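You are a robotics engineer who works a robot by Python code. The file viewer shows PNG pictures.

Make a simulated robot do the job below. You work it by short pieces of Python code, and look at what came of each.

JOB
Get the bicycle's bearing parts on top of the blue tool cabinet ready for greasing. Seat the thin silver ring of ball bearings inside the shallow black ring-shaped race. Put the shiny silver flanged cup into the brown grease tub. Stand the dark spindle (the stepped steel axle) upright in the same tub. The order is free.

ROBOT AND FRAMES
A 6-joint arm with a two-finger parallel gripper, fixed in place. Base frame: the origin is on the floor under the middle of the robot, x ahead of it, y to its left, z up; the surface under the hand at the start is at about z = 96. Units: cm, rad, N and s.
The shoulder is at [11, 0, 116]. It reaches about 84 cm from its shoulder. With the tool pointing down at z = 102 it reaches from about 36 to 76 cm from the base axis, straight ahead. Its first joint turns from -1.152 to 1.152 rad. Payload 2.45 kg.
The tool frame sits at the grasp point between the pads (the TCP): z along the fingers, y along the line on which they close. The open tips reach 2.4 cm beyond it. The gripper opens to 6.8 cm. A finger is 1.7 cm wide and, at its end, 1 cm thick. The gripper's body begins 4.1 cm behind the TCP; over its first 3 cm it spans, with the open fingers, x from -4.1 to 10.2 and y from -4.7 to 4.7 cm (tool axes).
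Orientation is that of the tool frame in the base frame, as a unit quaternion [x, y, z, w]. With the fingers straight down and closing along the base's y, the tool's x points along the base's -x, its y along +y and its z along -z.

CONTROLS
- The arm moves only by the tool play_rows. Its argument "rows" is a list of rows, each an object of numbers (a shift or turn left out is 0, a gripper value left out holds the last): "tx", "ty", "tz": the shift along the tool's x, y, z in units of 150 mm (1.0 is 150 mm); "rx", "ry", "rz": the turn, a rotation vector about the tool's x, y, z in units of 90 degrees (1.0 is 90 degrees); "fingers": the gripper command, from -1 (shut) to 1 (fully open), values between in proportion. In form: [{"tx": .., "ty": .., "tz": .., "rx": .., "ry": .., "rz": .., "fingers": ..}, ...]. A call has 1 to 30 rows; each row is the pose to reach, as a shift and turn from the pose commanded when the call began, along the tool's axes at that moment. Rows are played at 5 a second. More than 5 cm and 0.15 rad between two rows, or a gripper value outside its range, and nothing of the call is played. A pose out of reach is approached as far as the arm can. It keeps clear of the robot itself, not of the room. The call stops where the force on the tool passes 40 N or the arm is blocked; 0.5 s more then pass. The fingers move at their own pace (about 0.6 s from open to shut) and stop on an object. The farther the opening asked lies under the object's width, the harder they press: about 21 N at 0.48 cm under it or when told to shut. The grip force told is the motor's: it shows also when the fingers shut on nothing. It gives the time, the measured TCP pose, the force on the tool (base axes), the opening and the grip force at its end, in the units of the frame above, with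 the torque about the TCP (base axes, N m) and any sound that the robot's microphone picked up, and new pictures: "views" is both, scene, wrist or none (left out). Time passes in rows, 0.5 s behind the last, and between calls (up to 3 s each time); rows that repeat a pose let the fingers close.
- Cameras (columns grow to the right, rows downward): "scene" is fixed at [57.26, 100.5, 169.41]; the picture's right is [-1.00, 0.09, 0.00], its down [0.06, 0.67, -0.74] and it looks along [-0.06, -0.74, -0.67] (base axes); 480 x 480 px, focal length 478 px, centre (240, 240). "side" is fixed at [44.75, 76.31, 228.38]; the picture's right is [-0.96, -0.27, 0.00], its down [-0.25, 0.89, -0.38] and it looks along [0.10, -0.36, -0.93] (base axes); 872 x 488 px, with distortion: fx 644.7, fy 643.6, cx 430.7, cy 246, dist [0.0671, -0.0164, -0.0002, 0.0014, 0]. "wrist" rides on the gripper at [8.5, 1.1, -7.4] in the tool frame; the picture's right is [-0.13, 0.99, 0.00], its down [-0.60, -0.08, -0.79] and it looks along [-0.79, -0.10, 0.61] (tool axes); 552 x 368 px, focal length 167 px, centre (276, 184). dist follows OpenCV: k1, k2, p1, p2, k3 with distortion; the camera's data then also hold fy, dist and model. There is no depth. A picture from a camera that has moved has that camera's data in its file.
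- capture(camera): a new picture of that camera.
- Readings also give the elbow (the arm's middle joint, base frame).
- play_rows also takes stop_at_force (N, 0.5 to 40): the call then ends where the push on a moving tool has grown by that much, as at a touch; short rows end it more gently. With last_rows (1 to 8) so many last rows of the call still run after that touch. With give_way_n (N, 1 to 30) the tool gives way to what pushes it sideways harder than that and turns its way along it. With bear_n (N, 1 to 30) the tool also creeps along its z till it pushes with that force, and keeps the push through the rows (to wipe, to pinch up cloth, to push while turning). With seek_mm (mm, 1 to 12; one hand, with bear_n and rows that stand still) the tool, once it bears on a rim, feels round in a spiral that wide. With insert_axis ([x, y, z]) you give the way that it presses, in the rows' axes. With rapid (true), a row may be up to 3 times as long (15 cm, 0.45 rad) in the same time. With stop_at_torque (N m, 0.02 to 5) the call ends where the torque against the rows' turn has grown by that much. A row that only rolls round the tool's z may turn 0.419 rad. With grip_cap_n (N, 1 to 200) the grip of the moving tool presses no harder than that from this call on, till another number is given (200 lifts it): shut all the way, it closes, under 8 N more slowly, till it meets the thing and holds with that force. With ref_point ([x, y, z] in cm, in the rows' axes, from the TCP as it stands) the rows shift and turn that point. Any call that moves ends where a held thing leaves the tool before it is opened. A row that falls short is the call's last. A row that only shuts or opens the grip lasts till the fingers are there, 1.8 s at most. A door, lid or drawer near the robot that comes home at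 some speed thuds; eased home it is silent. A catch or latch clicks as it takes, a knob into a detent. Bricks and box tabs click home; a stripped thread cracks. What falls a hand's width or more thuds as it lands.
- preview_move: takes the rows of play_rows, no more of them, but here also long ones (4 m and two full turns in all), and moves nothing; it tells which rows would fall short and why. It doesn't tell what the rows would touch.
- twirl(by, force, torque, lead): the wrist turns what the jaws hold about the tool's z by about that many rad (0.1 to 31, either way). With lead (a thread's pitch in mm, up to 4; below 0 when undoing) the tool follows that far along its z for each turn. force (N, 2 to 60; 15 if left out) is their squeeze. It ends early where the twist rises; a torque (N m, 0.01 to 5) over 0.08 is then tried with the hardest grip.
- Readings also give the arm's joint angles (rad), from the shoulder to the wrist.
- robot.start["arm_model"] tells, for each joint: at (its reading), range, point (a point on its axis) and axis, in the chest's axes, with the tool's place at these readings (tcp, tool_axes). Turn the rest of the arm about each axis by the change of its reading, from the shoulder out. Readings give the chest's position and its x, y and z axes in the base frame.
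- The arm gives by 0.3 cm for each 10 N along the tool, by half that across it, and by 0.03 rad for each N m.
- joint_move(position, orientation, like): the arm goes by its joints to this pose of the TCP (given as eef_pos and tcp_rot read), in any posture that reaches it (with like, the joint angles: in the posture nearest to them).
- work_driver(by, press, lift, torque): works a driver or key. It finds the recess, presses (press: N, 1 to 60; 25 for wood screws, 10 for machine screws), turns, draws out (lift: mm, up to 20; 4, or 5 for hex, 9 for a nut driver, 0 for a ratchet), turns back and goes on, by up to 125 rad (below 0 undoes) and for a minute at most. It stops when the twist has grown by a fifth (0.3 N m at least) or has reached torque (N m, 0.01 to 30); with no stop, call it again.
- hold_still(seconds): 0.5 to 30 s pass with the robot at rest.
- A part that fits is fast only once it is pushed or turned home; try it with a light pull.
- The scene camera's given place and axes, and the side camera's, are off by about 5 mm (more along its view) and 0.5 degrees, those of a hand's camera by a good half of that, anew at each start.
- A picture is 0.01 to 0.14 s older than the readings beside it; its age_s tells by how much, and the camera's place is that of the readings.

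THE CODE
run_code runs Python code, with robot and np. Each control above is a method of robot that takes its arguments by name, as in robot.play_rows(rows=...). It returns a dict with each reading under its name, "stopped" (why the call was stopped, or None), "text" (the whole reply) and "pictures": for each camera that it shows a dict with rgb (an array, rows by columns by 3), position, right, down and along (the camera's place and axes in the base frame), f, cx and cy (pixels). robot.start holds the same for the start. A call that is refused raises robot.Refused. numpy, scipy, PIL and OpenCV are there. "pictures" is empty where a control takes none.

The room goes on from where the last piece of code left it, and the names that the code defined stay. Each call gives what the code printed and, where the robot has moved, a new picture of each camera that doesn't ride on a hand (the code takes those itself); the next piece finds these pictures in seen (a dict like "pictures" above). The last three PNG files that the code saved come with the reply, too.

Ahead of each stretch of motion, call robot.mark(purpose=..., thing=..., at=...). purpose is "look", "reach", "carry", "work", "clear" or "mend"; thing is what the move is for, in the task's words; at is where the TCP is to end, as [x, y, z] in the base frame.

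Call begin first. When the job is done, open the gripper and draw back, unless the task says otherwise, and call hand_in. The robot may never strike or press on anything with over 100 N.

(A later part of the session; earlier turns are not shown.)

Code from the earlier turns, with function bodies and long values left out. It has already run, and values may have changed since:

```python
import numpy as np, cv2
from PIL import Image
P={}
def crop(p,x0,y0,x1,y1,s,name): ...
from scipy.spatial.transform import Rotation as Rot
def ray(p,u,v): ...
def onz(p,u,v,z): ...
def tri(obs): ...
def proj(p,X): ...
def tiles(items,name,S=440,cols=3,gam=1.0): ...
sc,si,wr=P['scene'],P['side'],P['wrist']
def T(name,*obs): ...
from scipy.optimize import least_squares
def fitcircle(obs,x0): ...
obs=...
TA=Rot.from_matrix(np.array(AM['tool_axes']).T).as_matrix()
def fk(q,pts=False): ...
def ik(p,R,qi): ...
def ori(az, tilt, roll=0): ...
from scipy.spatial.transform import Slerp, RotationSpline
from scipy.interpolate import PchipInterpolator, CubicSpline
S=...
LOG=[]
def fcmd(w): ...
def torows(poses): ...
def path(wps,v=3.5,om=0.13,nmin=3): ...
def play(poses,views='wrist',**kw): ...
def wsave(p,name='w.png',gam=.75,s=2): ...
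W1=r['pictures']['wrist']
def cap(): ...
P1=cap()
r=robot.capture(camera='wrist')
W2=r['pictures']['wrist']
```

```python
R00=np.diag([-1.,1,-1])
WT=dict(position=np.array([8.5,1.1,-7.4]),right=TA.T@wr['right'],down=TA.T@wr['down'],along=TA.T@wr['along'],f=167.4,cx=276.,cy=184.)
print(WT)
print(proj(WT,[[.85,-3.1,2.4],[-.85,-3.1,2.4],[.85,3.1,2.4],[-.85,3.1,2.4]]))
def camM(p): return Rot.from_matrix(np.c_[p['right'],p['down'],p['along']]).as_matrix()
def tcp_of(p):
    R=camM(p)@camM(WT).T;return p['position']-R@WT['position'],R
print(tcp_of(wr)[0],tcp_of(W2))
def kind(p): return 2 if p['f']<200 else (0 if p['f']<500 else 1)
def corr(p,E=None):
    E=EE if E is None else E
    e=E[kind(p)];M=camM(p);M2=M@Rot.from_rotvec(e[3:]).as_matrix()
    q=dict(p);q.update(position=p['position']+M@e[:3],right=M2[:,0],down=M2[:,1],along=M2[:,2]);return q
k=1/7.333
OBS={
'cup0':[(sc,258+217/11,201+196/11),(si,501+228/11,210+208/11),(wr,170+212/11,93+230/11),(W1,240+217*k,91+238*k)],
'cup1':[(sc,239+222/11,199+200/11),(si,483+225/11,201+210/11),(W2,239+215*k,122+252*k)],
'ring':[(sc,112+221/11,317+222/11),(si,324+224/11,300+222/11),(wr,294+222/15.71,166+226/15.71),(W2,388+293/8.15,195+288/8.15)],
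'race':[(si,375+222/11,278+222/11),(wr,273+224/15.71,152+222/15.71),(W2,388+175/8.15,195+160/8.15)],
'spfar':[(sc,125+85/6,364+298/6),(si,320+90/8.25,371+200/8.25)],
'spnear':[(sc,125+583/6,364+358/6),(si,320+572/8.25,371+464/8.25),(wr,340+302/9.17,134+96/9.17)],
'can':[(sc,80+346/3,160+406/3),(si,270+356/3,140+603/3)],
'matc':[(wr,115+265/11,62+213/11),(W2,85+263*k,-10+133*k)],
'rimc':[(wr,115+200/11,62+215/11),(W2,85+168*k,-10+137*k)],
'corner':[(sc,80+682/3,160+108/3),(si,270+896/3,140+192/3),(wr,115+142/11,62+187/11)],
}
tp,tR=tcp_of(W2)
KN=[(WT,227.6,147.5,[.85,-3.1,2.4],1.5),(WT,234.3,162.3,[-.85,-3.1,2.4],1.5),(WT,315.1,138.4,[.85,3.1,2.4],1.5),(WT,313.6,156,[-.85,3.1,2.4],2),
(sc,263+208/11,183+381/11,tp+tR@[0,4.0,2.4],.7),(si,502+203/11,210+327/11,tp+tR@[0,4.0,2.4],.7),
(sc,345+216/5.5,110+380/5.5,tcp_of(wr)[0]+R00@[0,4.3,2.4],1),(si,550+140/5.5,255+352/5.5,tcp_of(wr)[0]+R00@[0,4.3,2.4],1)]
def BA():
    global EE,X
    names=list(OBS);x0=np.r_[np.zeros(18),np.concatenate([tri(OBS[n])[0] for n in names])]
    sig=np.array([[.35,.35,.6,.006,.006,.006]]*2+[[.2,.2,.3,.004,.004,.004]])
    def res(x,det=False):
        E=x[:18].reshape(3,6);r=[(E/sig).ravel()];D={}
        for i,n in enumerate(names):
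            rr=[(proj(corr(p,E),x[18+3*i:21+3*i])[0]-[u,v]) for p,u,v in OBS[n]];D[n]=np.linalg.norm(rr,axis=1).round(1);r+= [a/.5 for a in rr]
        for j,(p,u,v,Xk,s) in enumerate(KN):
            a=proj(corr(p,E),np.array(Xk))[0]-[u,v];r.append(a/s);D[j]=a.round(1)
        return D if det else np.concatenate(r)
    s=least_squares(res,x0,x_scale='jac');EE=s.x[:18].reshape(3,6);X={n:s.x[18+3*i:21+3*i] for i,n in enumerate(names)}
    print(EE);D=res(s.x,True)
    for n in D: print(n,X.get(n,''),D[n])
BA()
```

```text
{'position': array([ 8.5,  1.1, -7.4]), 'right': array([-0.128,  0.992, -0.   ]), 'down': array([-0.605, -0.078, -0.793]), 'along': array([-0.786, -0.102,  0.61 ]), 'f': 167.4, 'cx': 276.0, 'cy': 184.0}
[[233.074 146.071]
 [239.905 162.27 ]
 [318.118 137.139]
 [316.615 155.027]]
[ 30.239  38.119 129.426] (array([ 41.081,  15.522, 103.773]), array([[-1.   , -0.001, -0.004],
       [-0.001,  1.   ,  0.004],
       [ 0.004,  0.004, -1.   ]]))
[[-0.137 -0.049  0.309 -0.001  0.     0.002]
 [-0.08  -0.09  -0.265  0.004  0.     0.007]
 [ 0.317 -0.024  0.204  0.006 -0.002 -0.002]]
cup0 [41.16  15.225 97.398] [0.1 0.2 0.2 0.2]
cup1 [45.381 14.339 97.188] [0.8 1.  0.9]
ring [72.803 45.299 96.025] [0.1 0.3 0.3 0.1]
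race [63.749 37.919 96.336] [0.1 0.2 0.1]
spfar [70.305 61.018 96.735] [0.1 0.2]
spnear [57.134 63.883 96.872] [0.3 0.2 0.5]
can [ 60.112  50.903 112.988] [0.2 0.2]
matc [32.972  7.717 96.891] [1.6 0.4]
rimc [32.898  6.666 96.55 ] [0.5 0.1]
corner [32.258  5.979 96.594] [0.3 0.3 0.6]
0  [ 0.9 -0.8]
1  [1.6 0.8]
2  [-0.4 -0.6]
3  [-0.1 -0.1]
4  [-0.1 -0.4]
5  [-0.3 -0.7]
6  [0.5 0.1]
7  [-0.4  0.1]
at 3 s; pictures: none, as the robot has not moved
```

```python
del OBS['matc'];BA()
z=X['cup0'][2]
for p,u,v in OBS['cup1']: print(onz(corr(p),u,v,z))
for p,u,v in OBS['cup0']: print(onz(corr(p),u,v,z))
a=onz(corr(W1),240+45*k,91+220*k,z-.2);b=onz(corr(W1),240+392*k,91+215*k,z-.2);print(a,b,np.linalg.norm(a-b))
a=onz(corr(W1),240+143*k,91+238*k,z);b=onz(corr(W1),240+295*k,91+238*k,z);print('hole',np.linalg.norm(a-b))
for zz in [95.5,95.8,96]: print(onz(corr(W2),239+215*k,122+92*k,zz),onz(corr(W1),240+215*k,91+45*k,zz))
```

```text
[[-0.077 -0.082  0.292 -0.002 -0.     0.001]
 [-0.076 -0.108 -0.403  0.004 -0.     0.006]
 [ 0.258 -0.015  0.099  0.005  0.002 -0.001]]
cup0 [41.207 15.226 97.312] [0.1 0.3 0.2 0.2]
cup1 [45.428 14.349 97.149] [0.8 0.9 0.8]
ring [72.784 45.473 96.196] [0.1 0.2 0.3 0.2]
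race [63.755 38.065 96.466] [0.1 0.2 0.1]
spfar [70.268 61.168 96.915] [0.1 0.2]
spnear [57.107 64.024 97.064] [0.2 0.2 0.4]
can [ 60.108  51.015 113.076] [0.2 0.2]
rimc [32.853  6.931 96.95 ] [0.2 0. ]
corner [32.315  6.033 96.565] [0.3 0.2 0.4]
0  [ 1.4 -0.8]
1  [1.9 0.7]
2  [-0.6 -0.6]
3  [-0.3 -0.2]
4  [ 0.1 -0.5]
5  [-0.1 -0.9]
6  [0.6 0.1]
7  [-0.4 -0. ]
[45.449 14.247 97.312]
[45.575 14.264 97.312]
[45.198 14.446 97.312]
[41.182 15.223 97.312]
[41.18  15.285 97.312]
[41.185 15.285 97.312]
[41.218 15.211 97.312]
[40.821 13.097 97.112] [41.305 17.399 97.112] 4.329157793875544
hole 1.8954753796763013
[43.661 14.652 95.5  ] [39.705 15.387 95.5  ]
[43.451 14.694 95.8  ] [39.571 15.415 95.8  ]
[43.311 14.722 96.   ] [39.482 15.433 96.   ]
at 3 s; pictures: none, as the robot has not moved
```

```python
robot.mark(purpose='reach',thing='silver flanged cup',at=[45.35,14.4,98.9])
r=play(path([([44.9,14.45,101.5],None,6.0),([45.33,14.42,98.9],None,5.8)],v=1.8))
W3=r['pictures']['wrist'];wsave(W3);print(tcp_of(W3)[0])
```

```text
stopped None | t 5.0 pos [45.29, 14.47, 98.9] cmd [45.33 14.42 98.9 ] F [-0.2, 1.0, -0.2] T [0.0, 0.0, -0.03] w 5.87 g 0.0 q [-0.398, 0.433, 0.0, 2.126, 0.01, 0.586, 0.387] roterr 0.0045
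["joints allow a turn about the tool's z of: [2.618, -3.316]"]
[45.202 14.465 98.803]
at 5 s; pictures: scene, side, w.png
```

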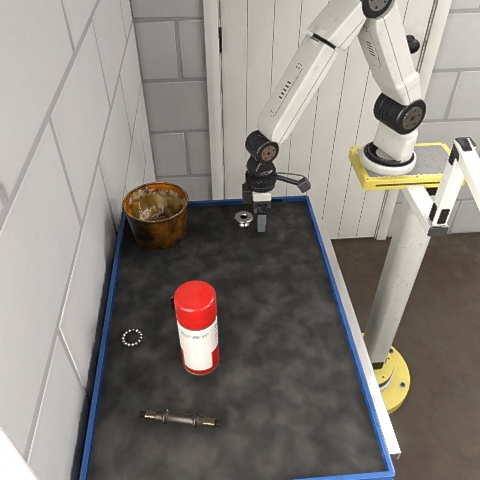

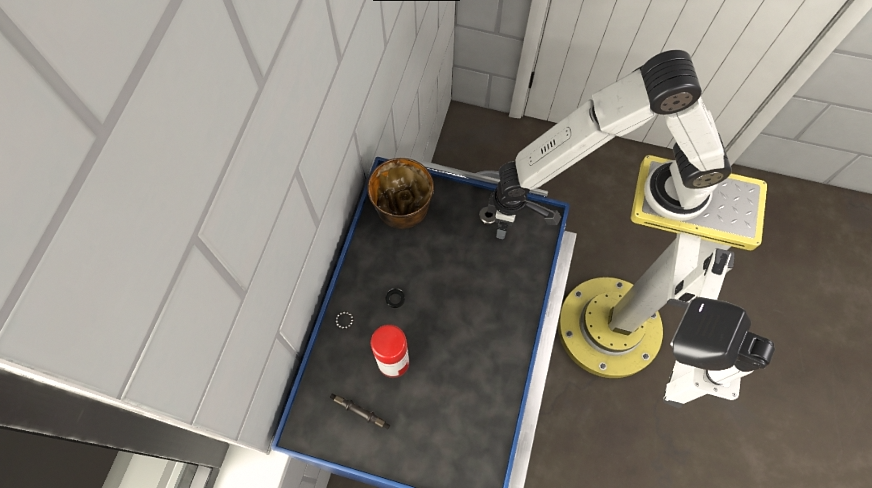

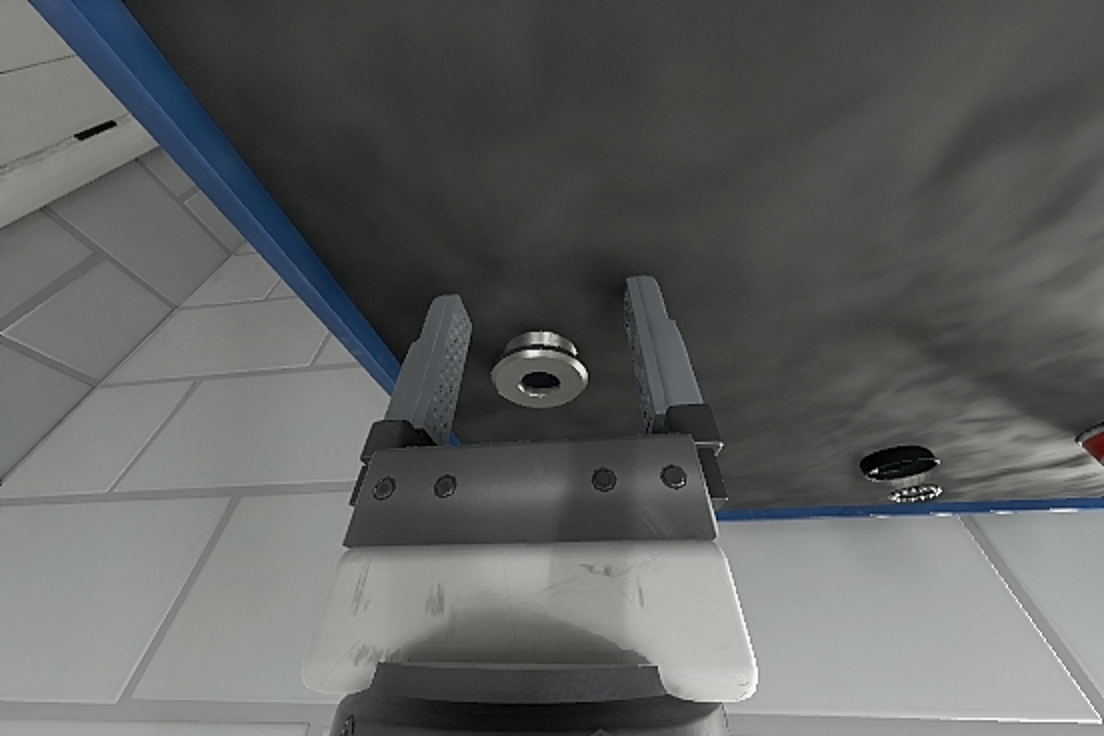

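```python
P2=cap();W4=P2['wrist']
print([ (c,P1[c]['age_s'],P2[c]['age_s']) for c in P2],W1['age_s'],W2['age_s'],W3['age_s'])
tiles([(W3,270,187,30),(W4,270,187,30),(P2['scene'],244,218,20),(P2['side'],488,214,20),(W4,452,237,27)],'a.png',gam=.7)
```

```text
[('scene', 0.1, 0.108), ('side', 0.096, 0.104), ('wrist', 0.117, 0.126)] 0.118 0.117 0.126
at 5 s; pictures: a.png
```

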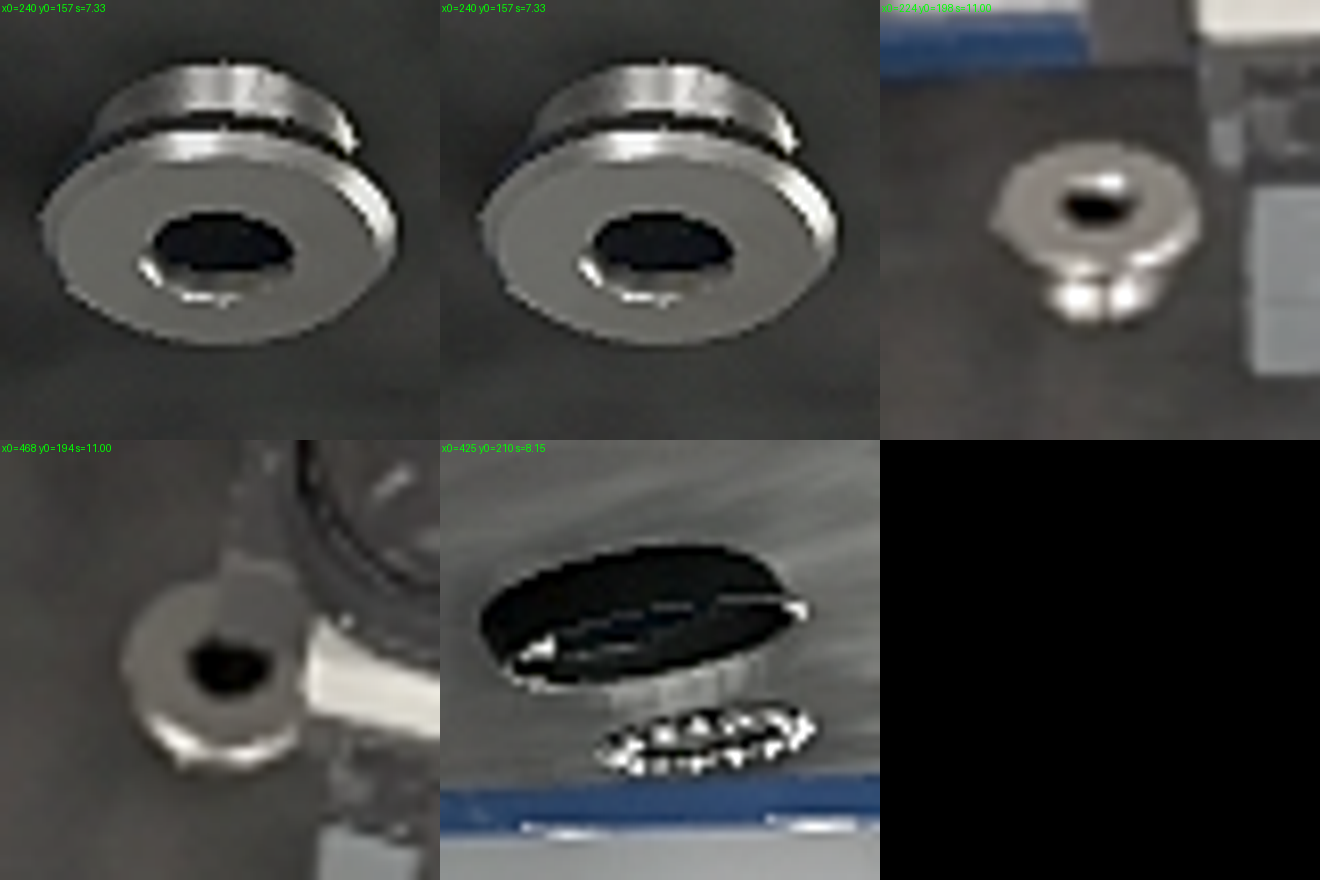

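```python
del OBS['cup1']
OBS['cup2']=[(sc,224+218/11,198+200/11),(si,468+228/11,194+222/11),(W4,240+217*k,157+258*k)]
OBS['ring'].append((W4,425+268/8.15,210+300/8.15))
OBS['race'].append((W4,425+202/8.15,210+178/8.15))
BA()
```

```text
[[-0.023 -0.053  0.364 -0.001 -0.001  0.001]
 [-0.067 -0.044 -0.328  0.005 -0.     0.005]
 [ 0.282 -0.032  0.148  0.005  0.001 -0.001]]
cup0 [41.195 15.237 97.343] [0.2 0.  0.3 0.1]
ring [72.753 45.426 96.178] [0.1 0.2 0.3 0.3 0.1]
race [63.646 38.069 96.545] [0.4 0.2 0.9 0.7]
spfar [70.223 61.121 96.919] [0.2 0.2]
spnear [57.071 63.968 97.077] [0.3 0.3 0.4]
can [ 60.08   50.979 113.076] [0.2 0.2]
rimc [32.876  6.89  96.827] [0.1 0. ]
corner [32.331  5.994 96.557] [0.1 0.  0.1]
cup2 [49.053 13.683 97.38 ] [0.3 0.2 0.1]
0  [ 1.  -0.7]
1  [1.6 0.9]
2  [-0.7 -0.5]
3  [-0.4 -0. ]
4  [ 0.1 -0.3]
5  [-0.1 -0.6]
6  [0.7 0.2]
7  [-0.4  0.2]
at 5 s; pictures: none, as the robot has not moved
```

```python
robot.mark(purpose='reach',thing='silver flanged cup',at=[49.1,13.65,98.85])
ps=path([([46.8,13.85,98.9],None,6.2),([49.12,13.65,98.85],None,6.0)],v=1.5)
r=play(ps)
W5=r['pictures']['wrist'];print(tcp_of(W5)[0],proj(corr(W5),X['cup2']))
u,v=proj(corr(W5),X['cup2'])[0]
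g=W5['rgb'].mean(2);print(g[int(v)-2,int(u)],g[int(v),int(u)-18],g[int(v),int(u)+18])
wsave(W5)
if g[int(v)-2,int(u)]<35 and g[int(v),int(u)-18]>45 and g[int(v),int(u)+18]>45:
    r=play([(S['p'],S['R'],3.2)]);W6=r['pictures']['wrist'];wsave(W6,'w2.png')
```

```text
stopped None | t 6.3 pos [49.07, 13.64, 98.7] cmd [49.12 13.65 98.85] F [0.2, -0.2, -0.1] T [0.02, -0.03, -0.02] w 5.87 g 0.0 q [-0.344, 0.499, 0.0, 2.007, 0.005, 0.63, 0.339] roterr 0.0045
["joints allow a turn about the tool's z of: [2.618, -3.316]"]
[49.046 13.684 98.696] [[271.81 161.74]]
6.0 66.66666666666667 60.333333333333336
stopped None | t 6.9 pos [49.06, 13.63, 98.7] cmd [49.12 13.65 98.85] F [-0.2, -0.3, 0.1] T [-0.04, 0.0, -0.01] w 4.15 g 20.1 q [-0.344, 0.499, 0.0, 2.007, 0.005, 0.63, 0.339] roterr 0.0045
['mean force: [-0.2, 0.1, -0.23]', "joints allow a turn about the tool's z of: [2.618, -3.316]"]
at 7 s; pictures: scene, side, w.png, w2.png
```

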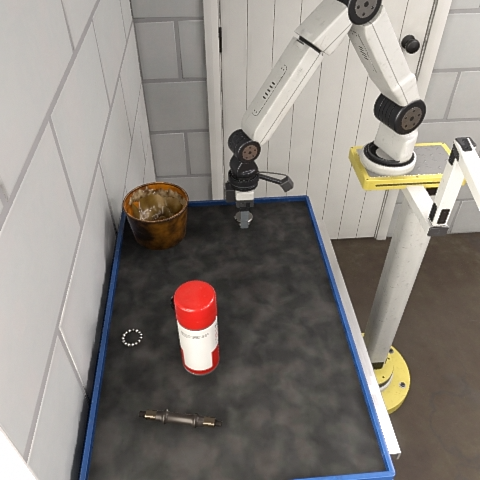

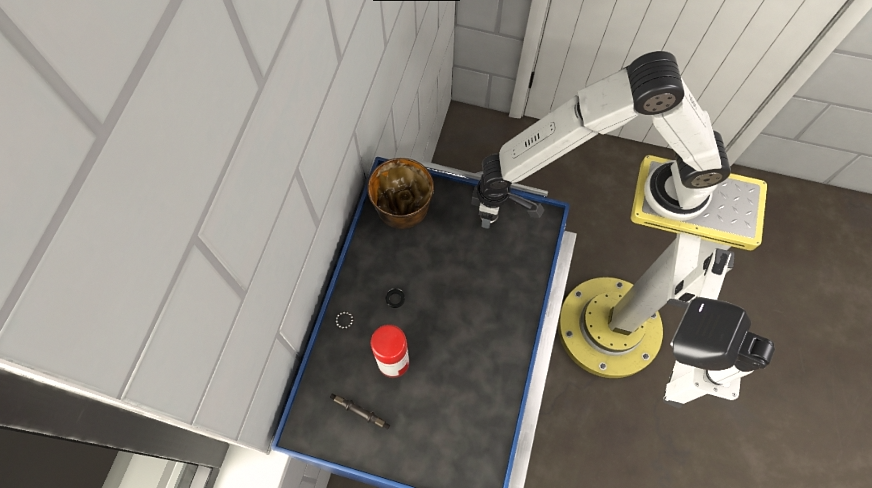

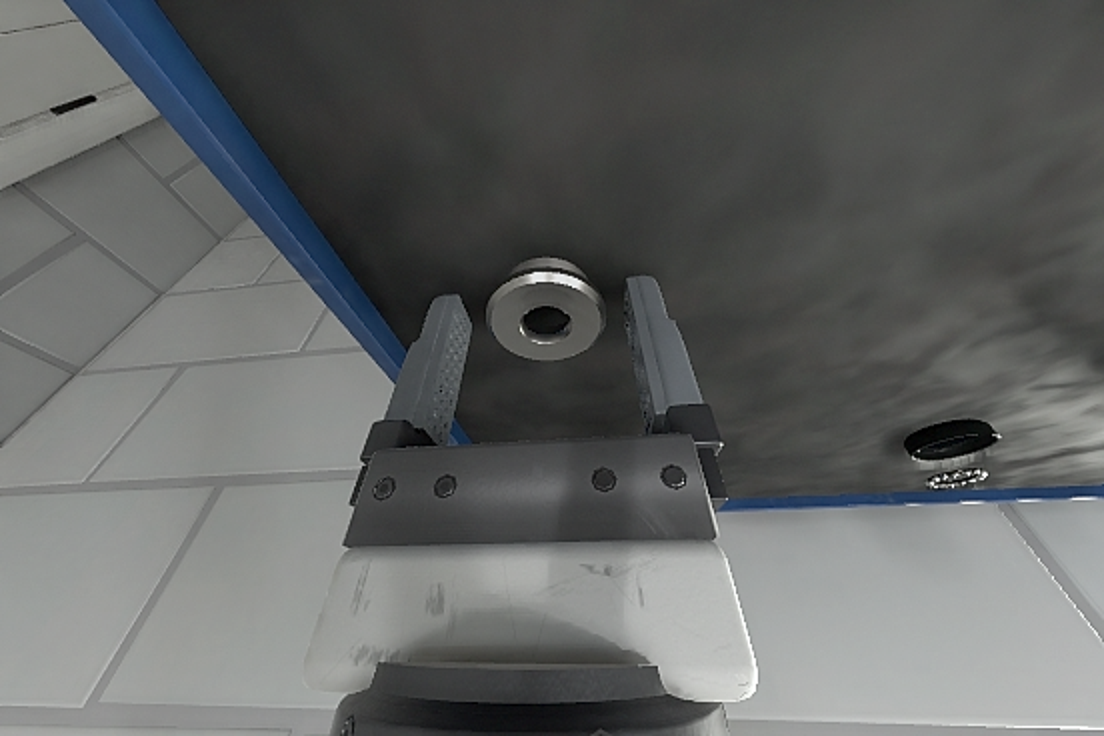

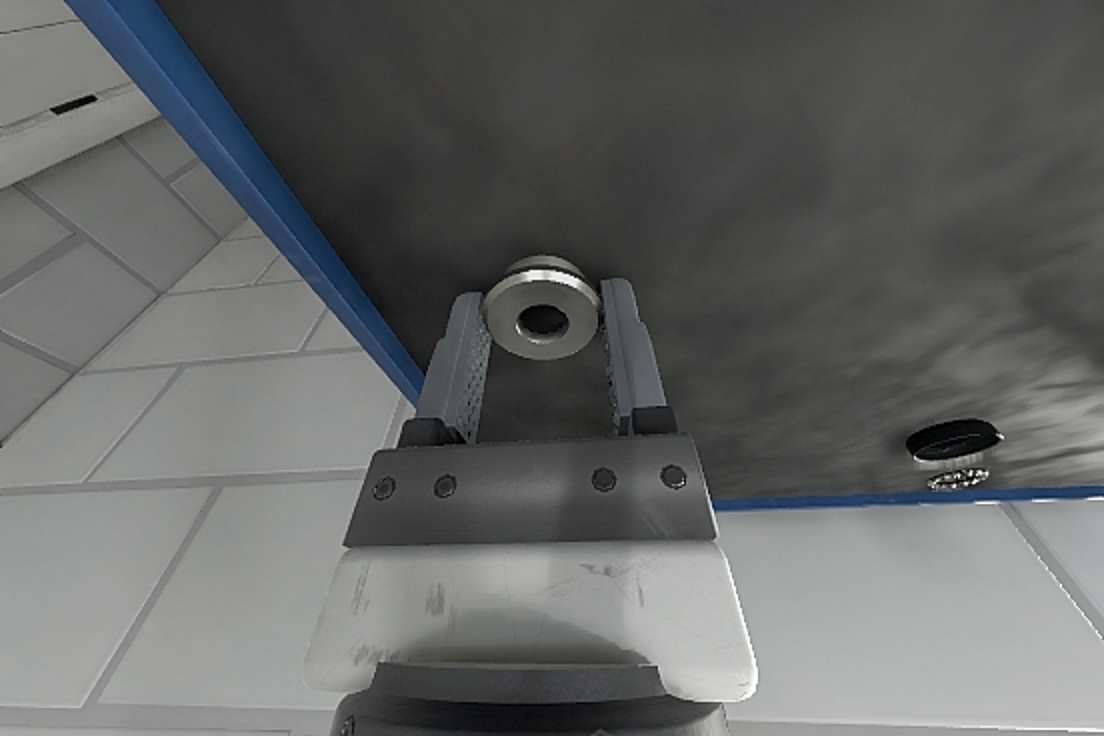

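```python
rimobs=obs
print('rim',fitcircle([(corr(p),u,v) for p,u,v in rimobs],[70,0,105,6]))
print('pocket',tri([(corr(sc),112+372/7.5,171+(1020-660)/7.5),(corr(si),357+(1022-660)/7.5,149+(1012-660)/7.5)]))
for n,(u,v) in dict(c1=(270+319/3,140+53/3),c2=(270+8/3,140+922/3)).items(): print(n,onz(corr(si),u,v,96.7))
print('wall at floor',onz(corr(si),451,101,0),onz(corr(si),433,160,0))
for p,R in [([70,17,111],ori(0,0)),([71,17,111],ori(0,0)),([70,17,111],ori(15,10)),([71,17,104],ori(15,0))]:
    print(ik(np.array(p),R,S['q']))
    print(robot.preview_move(rows=torows([(p,R,3.2)]))['text'])
```

```text
rim (array([ 68.53,  16.12, 105.13,   6.99]), array([ 0.08, -0.1 , -0.02,  0.19, -0.05, -0.07,  0.12, -0.1 , -0.11,
        0.13,  0.12,  0.06, -0.04,  0.04,  0.08, -0.1 , -0.15,  0.02,
        0.11,  0.1 ,  0.04, -0.11, -0.23]))
pocket (array([68.069, 15.234, 99.277]), [0.03, 0.03])
c1 [77.932  6.237 96.7  ]
c2 [77.848 73.505 96.7  ]
wall at floor [ 80.095 -79.625   0.   ] [ 79.776 -50.307  -0.   ]
(array([-0.282,  0.932,  0.   ,  0.832, -0.   ,  1.377,  0.282]), np.float64(2.99386740379003e-14))
every row is in reach
(array([-0.277,  0.985,  0.   ,  0.738, -0.   ,  1.419,  0.277]), np.float64(1.1860944410333185e-10))
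every row is in reach
(array([-0.283,  0.799,  0.   ,  1.076, -0.004,  1.093,  0.023]), np.float64(5.096693239030274e-14))
every row is in reach
(array([-0.277,  1.041,  0.   ,  0.841, -0.   ,  1.26 ,  0.016]), np.float64(4.604195196646997e-14))
every row is in reach
at 7 s; pictures: scene, side
```

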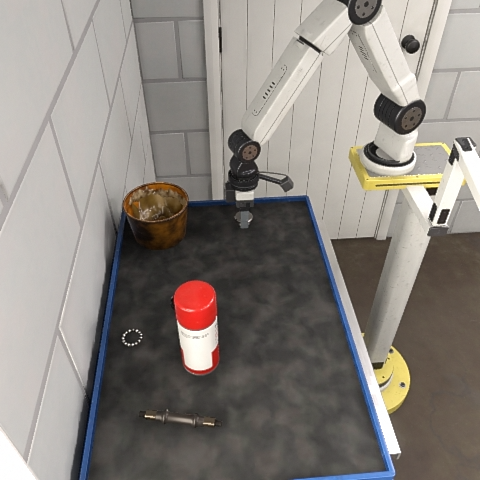

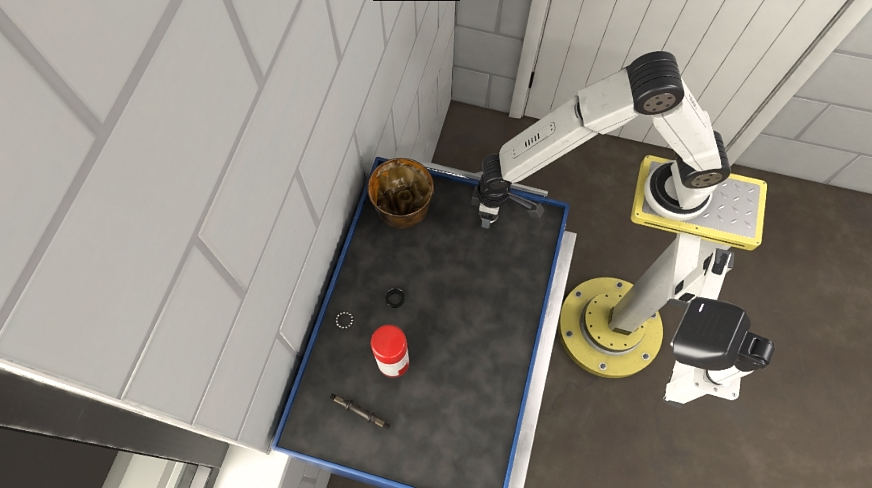

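```python
robot.mark(purpose='carry',thing='silver flanged cup',at=[70,16.5,111])
r=play(path([([50,13.8,105],None,None),([57.5,14.9,111],None,None),([70,16.5,111],None,None)],v=3.2))
W7=r['pictures']['wrist'];wsave(W7);print(tcp_of(W7)[0])
tiles([(W7,272,100,100)],'a.png',S=1100,gam=.6)
```

```text
stopped None | t 9.6 pos [70.13, 16.51, 111.08] cmd [ 70.   16.5 111. ] F [0.5, 0.9, -0.9] T [0.01, 0.02, 0.0] w 4.15 g 19.4 q [-0.271, 0.929, 0.0, 0.841, 0.003, 1.368, 0.269] roterr 0.0045
["joints allow a turn about the tool's z of: [2.618, -3.142]"]
[ 70.128  16.474 111.037]
at 10 s; pictures: scene, side, w.png, a.png
```

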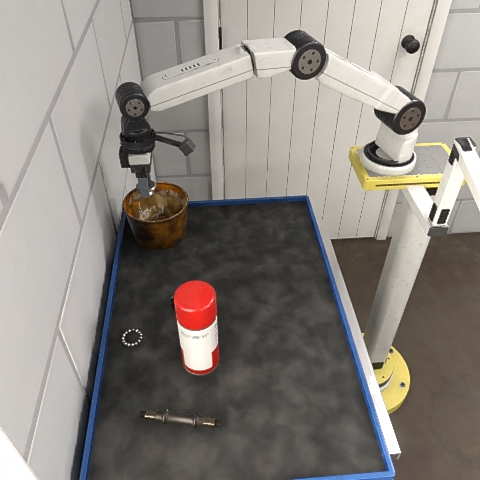

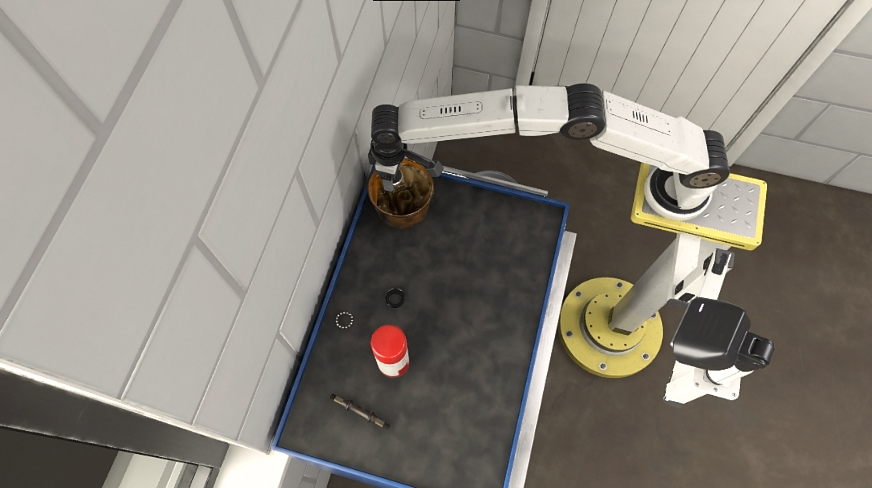

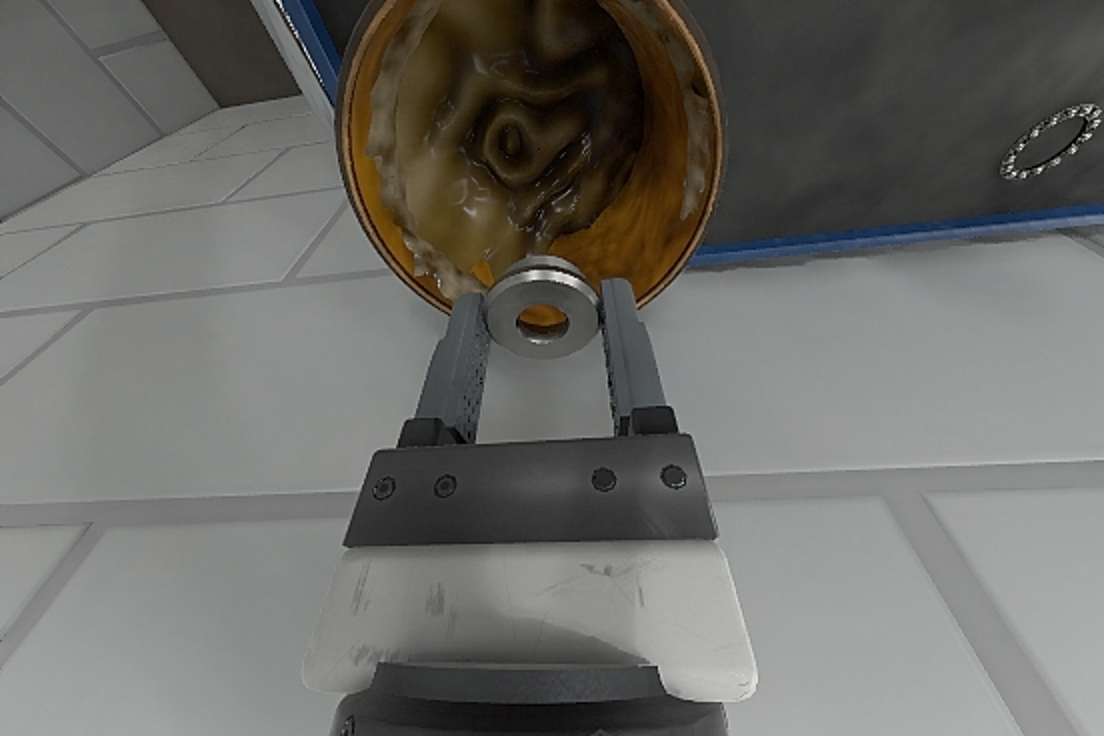

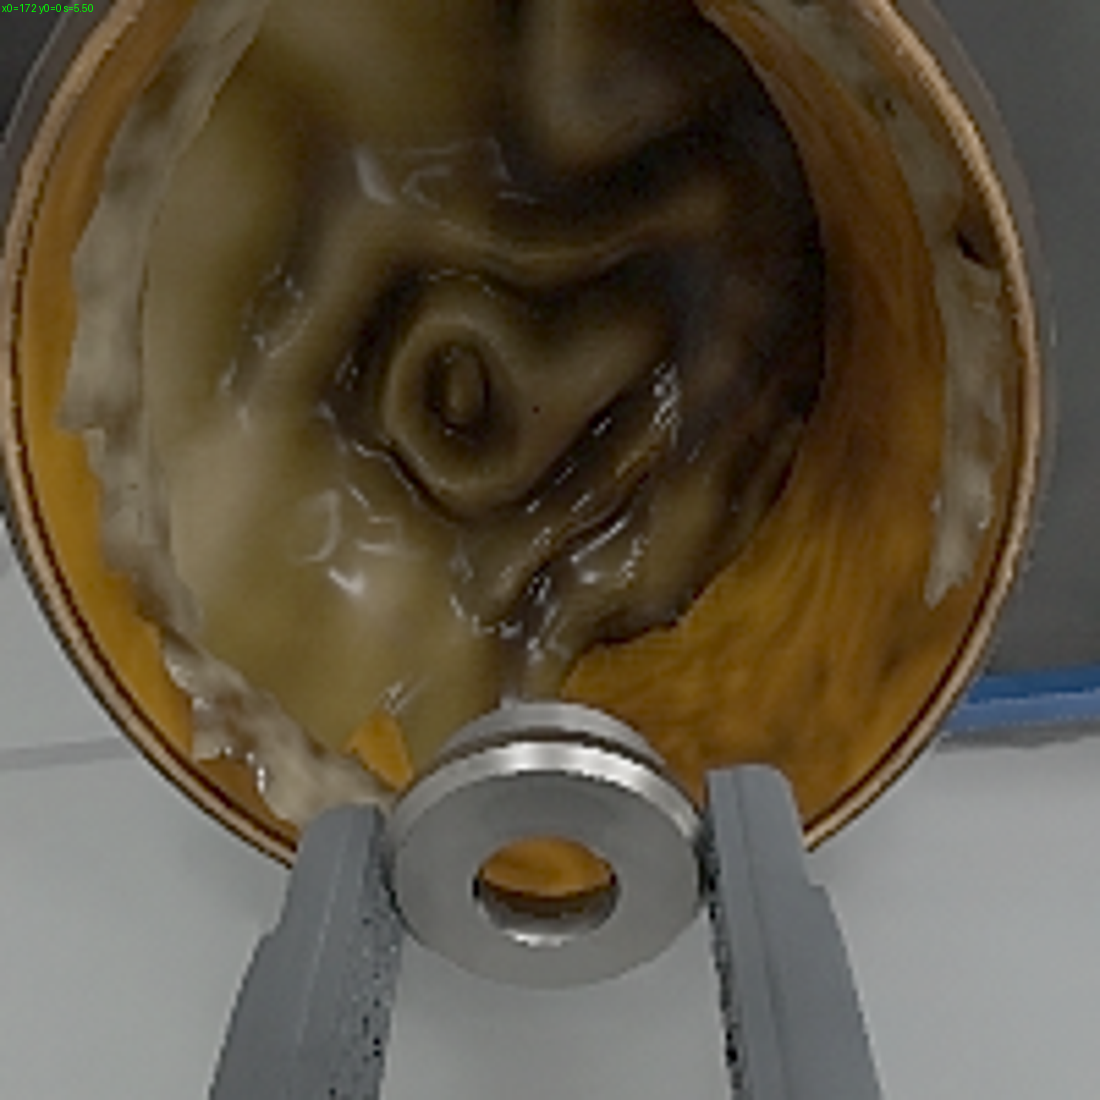

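```python
c7=corr(W7)
f7=lambda x,y:(c7,172+x/5.5,y/5.5)
fs=lambda x,y:(corr(si),377+(x-660)/13.75,169+y/13.75)
print('swirl',tri([f7(460,390),fs(1050,372)]))
print('patch',tri([f7(383,712),(corr(si),357+(882-660)/7.5,149+(866-660)/7.5),(corr(sc),112+197/7.5,171+(945-660)/7.5)]))
ro=[(corr(p),u,v) for p,u,v in rimobs]+[f7(*a) for a in [(100,10),(30,150),(3,330),(25,560),(120,740),(280,860),(820,835),(950,700),(1025,520),(1030,330),(985,160),(900,10)]]
print('rim',fitcircle(ro,[70,0,105,6]))
# base of tub
bo=[(corr(sc),112+x/7.5,171+(y-660)/7.5) for x,y in [(190,1200),(260,1238),(350,1250),(450,1228),(530,1170)]]+[(corr(si),357+(x-660)/7.5,149+(y-660)/7.5) for x,y in [(860,1200),(930,1245),(1010,1258),(1100,1235),(1160,1185)]]
for p,u,v in bo:
    a=onz(p,u,v,95.8);print(a,np.hypot(a[0]-68.53,a[1]-16.12))
def onwall(p,u,v):
    o,d=ray(p,u,v)
    for z in np.arange(105,94,-.05):
        a=o+d*(z-o[2])/d[2]
        if np.hypot(a[0]-68.53,a[1]-16.12)>5.7+(z-95.8)/9.3*1.1: return a
for a in [(720,20),(800,160),(825,320),(795,470),(720,575),(600,645),(565,695),(145,400),(170,170),(200,620)]: print(a,onwall(*f7(*a)))
tiles([(W7,524,70,28)],'a.png',S=900,gam=.7)
```

```text
swirl (array([68.108, 14.912, 98.417]), [0.13, 0.13])
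patch (array([ 73.435,  12.058, 100.077]), [0.05, 0.04, 0.04])
rim (array([ 68.54,  16.24, 105.26,   6.99]), array([ 0.04, -0.17, -0.1 ,  0.13, -0.09, -0.07,  0.13, -0.06, -0.07,
        0.16,  0.13,  0.01, -0.07,  0.06,  0.12, -0.05, -0.09,  0.05,
        0.11,  0.08, -0.01, -0.18, -0.3 , -0.03, -0.08, -0.18,  0.02,
        0.25,  0.07,  0.05,  0.07,  0.06, -0.01, -0.01,  0.03]))
[73.745 19.073 95.8  ] 5.992912048306801
[71.54  20.941 95.8  ] 5.683633646490877
[68.841 21.697 95.8  ] 5.585319676779889
[65.896 20.992 95.8  ] 5.5387981627309975
[63.517 18.607 95.8  ] 5.5960363815908885
[71.64  20.982 95.8  ] 5.77172144470032
[69.173 21.838 95.8  ] 5.75410834418775
[66.734 21.602 95.8  ] 5.768309096242431
[64.34  20.147 95.8  ] 5.811261384996307
[63.054 18.068 95.8  ] 5.811897151790409
(720, 20) [63.813 19.835 98.35 ]
(800, 160) [65.742 21.297 97.25 ]
(825, 320) [68.16  21.959 97.05 ]
(795, 470) [70.776 21.548 97.1  ]
(720, 575) [72.942 19.969 96.95 ]
(600, 645) [74.314 16.991 97.   ]
(565, 695) [74.592 16.073 98.55 ]
(145, 400) [ 66.689  10.084 100.85 ]
(170, 170) [ 64.071  11.721 100.5  ]
(200, 620) [ 69.926   9.817 101.95 ]
at 10 s; pictures: a.png
```

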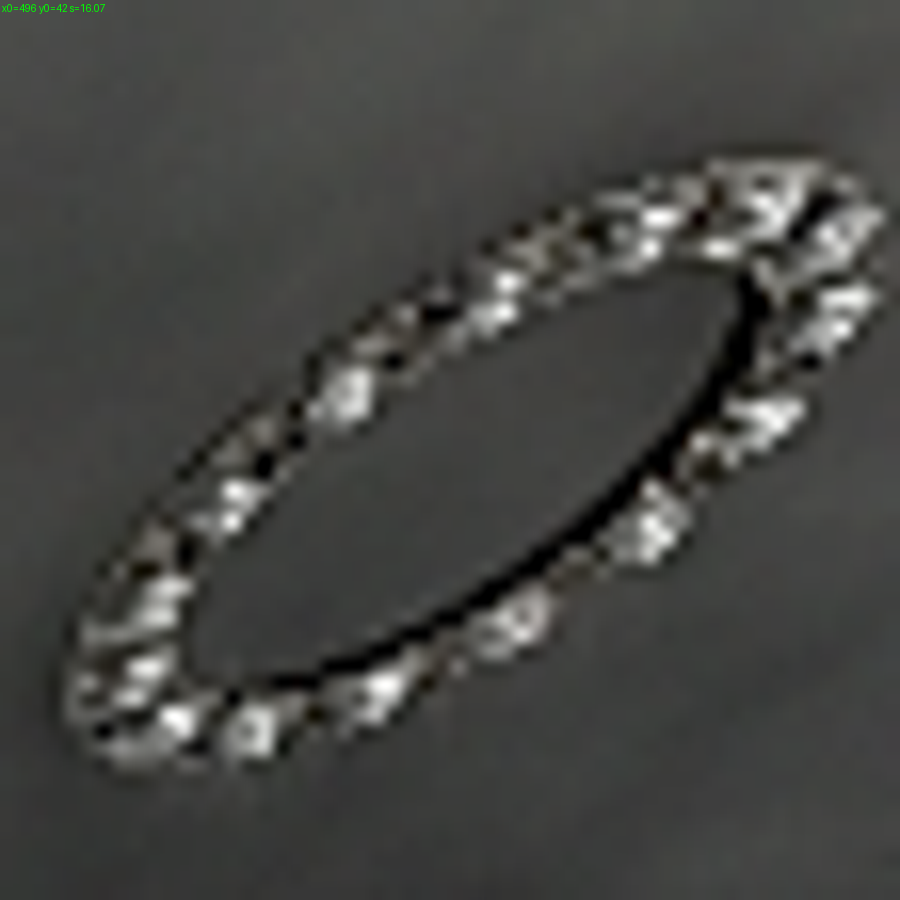

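```python
cT=corr(WT)
for u,v in [(186,225),(346,217)]: print(onz(cT,u,v,-4.1))
robot.mark(purpose='carry',thing='silver flanged cup',at=[68.45,19.1,99.8])
r=play(path([([68.7,18.2,106.5],ori(-70,0),None),([68.45,19.1,102.8],ori(-88,0),None)],v=2))
W8=r['pictures']['wrist'];wsave(W8);print(tcp_of(W8)[0])
if not r['stopped'] and np.linalg.norm(r['force'])<2.5:
    r=play([(S['p']+[0,0,-.25*i],S['R'],S['w']) for i in range(1,17)],stop_at_force=3)
    W9=r['pictures']['wrist'];wsave(W9,'w2.png');print(tcp_of(W9)[0])
```

```text
[ 1.818 -3.58  -4.1  ]
[ 1.713  3.448 -4.1  ]
stopped None | t 12.9 pos [68.48, 19.14, 102.75] cmd [ 68.45  19.1  102.8 ] F [-0.4, 0.4, -0.5] T [-0.01, -0.02, 0.02] w 4.15 g 19.9 q [-0.321, 0.974, 0.0, 1.002, 0.005, 1.164, 1.854] roterr 0.0066
["joints allow a turn about the tool's z of: [1.047, -4.712]"]
[ 68.502  19.063 102.647]
stopped stopped in row 12: the force on the tool changed by as much as was asked; the commanded pose now lies on the row's line, as far along as the tool got | t 15.7 pos [68.42, 19.12, 100.35] cmd [ 68.42  19.12 100.35] F [-0.7, 1.2, -0.6] T [-0.02, 0.01, 0.01] w 4.15 g 19.4 q [-0.321, 1.007, 0.0, 1.016, 0.005, 1.115, 1.85] roterr 0.0
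["joints allow a turn about the tool's z of: [1.047, -4.712]", "stopped in row 12: the force on the tool changed by as much as was asked; the commanded pose now lies on the row's line, as far along as the tool got"]
[ 68.42   19.037 100.33 ]
at 16 s; pictures: scene, side, w.png, w2.png
```

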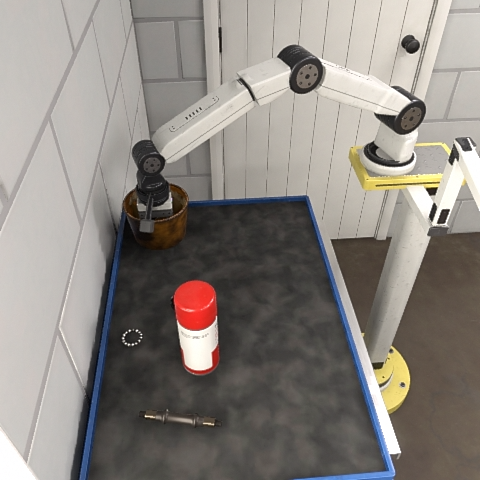

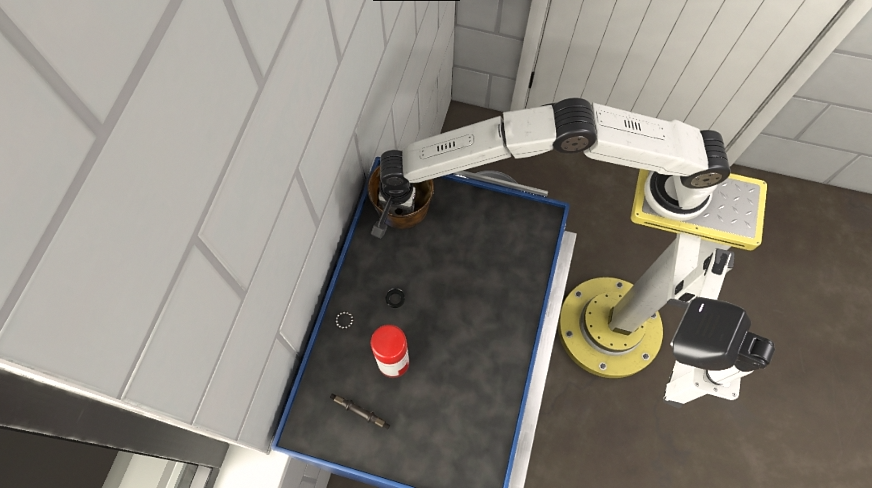

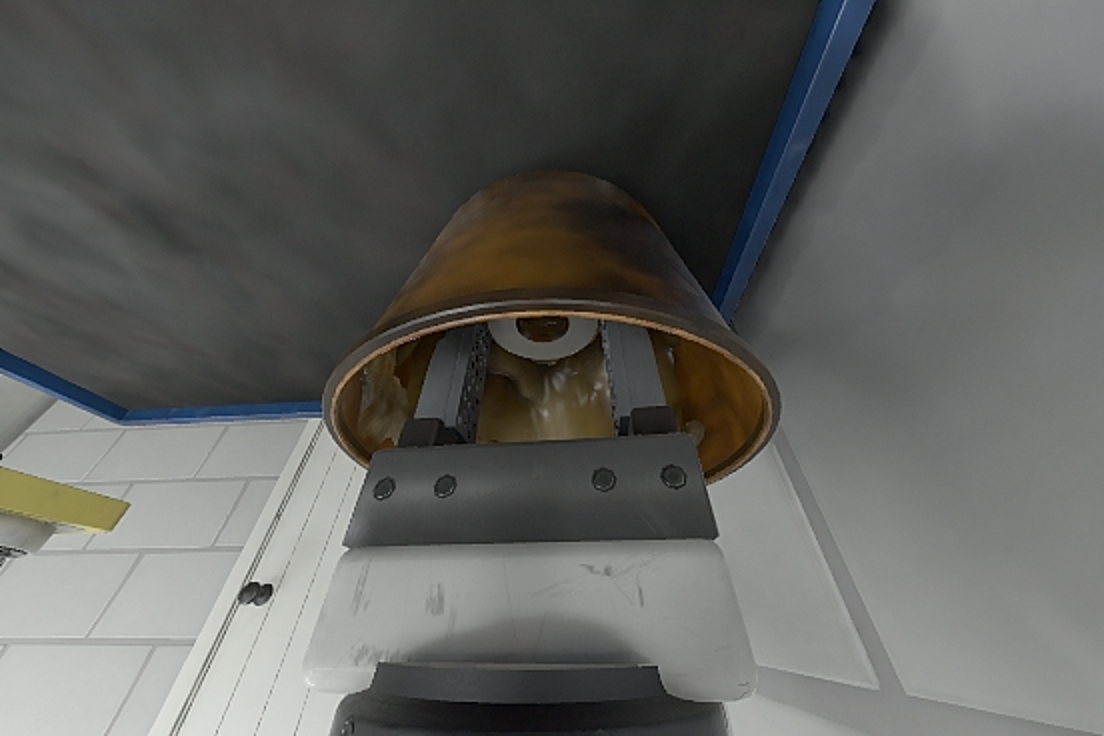

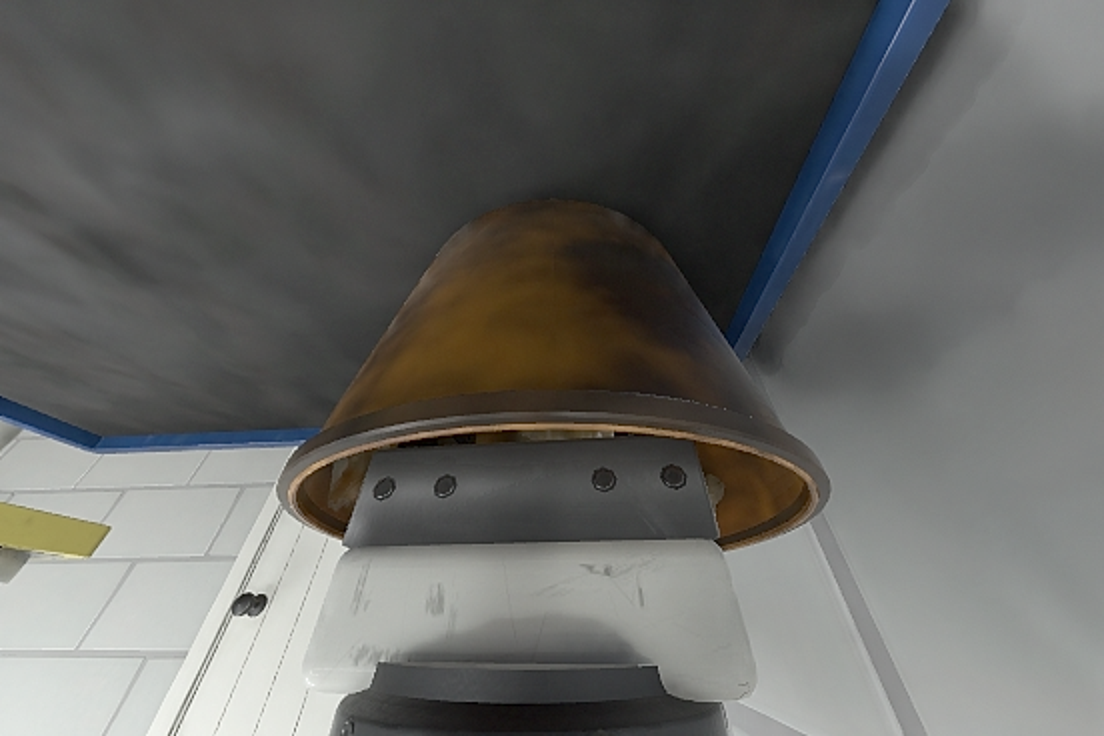

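```python
S['R']=ori(-88,0);S['p']=np.array([68.45,19.1,100.4])
robot.mark(purpose='clear',thing='silver flanged cup',at=[68,19.1,112])
p0=S['p'].copy();S['w']=5.1
ps=[(p0,S['R'],5.1)]*2+path([([68.45,19.0,106],None,5.1),([68,19.1,112],ori(-100,0),5.1)],v=2.5)
r=play(ps)
W10=r['pictures']['wrist'];wsave(W10);print(tcp_of(W10)[0])
tiles([(seen['side'],401,193,44),(W10,276,130,80)],'a.png',S=660,gam=.6)
```

```text
stopped None | t 17.9 pos [67.71, 19.05, 111.86] cmd [ 68.   19.1 112. ] F [0.7, 0.1, -0.4] T [-0.04, 0.01, 0.01] w 5.13 g 0.0 q [-0.323, 0.859, 0.0, 0.937, 0.003, 1.346, 2.068] roterr 0.0037
["joints allow a turn about the tool's z of: [0.873, -5.061]"]
[ 67.87   18.973 111.921]
at 18 s; pictures: scene, side, w.png, a.png
```

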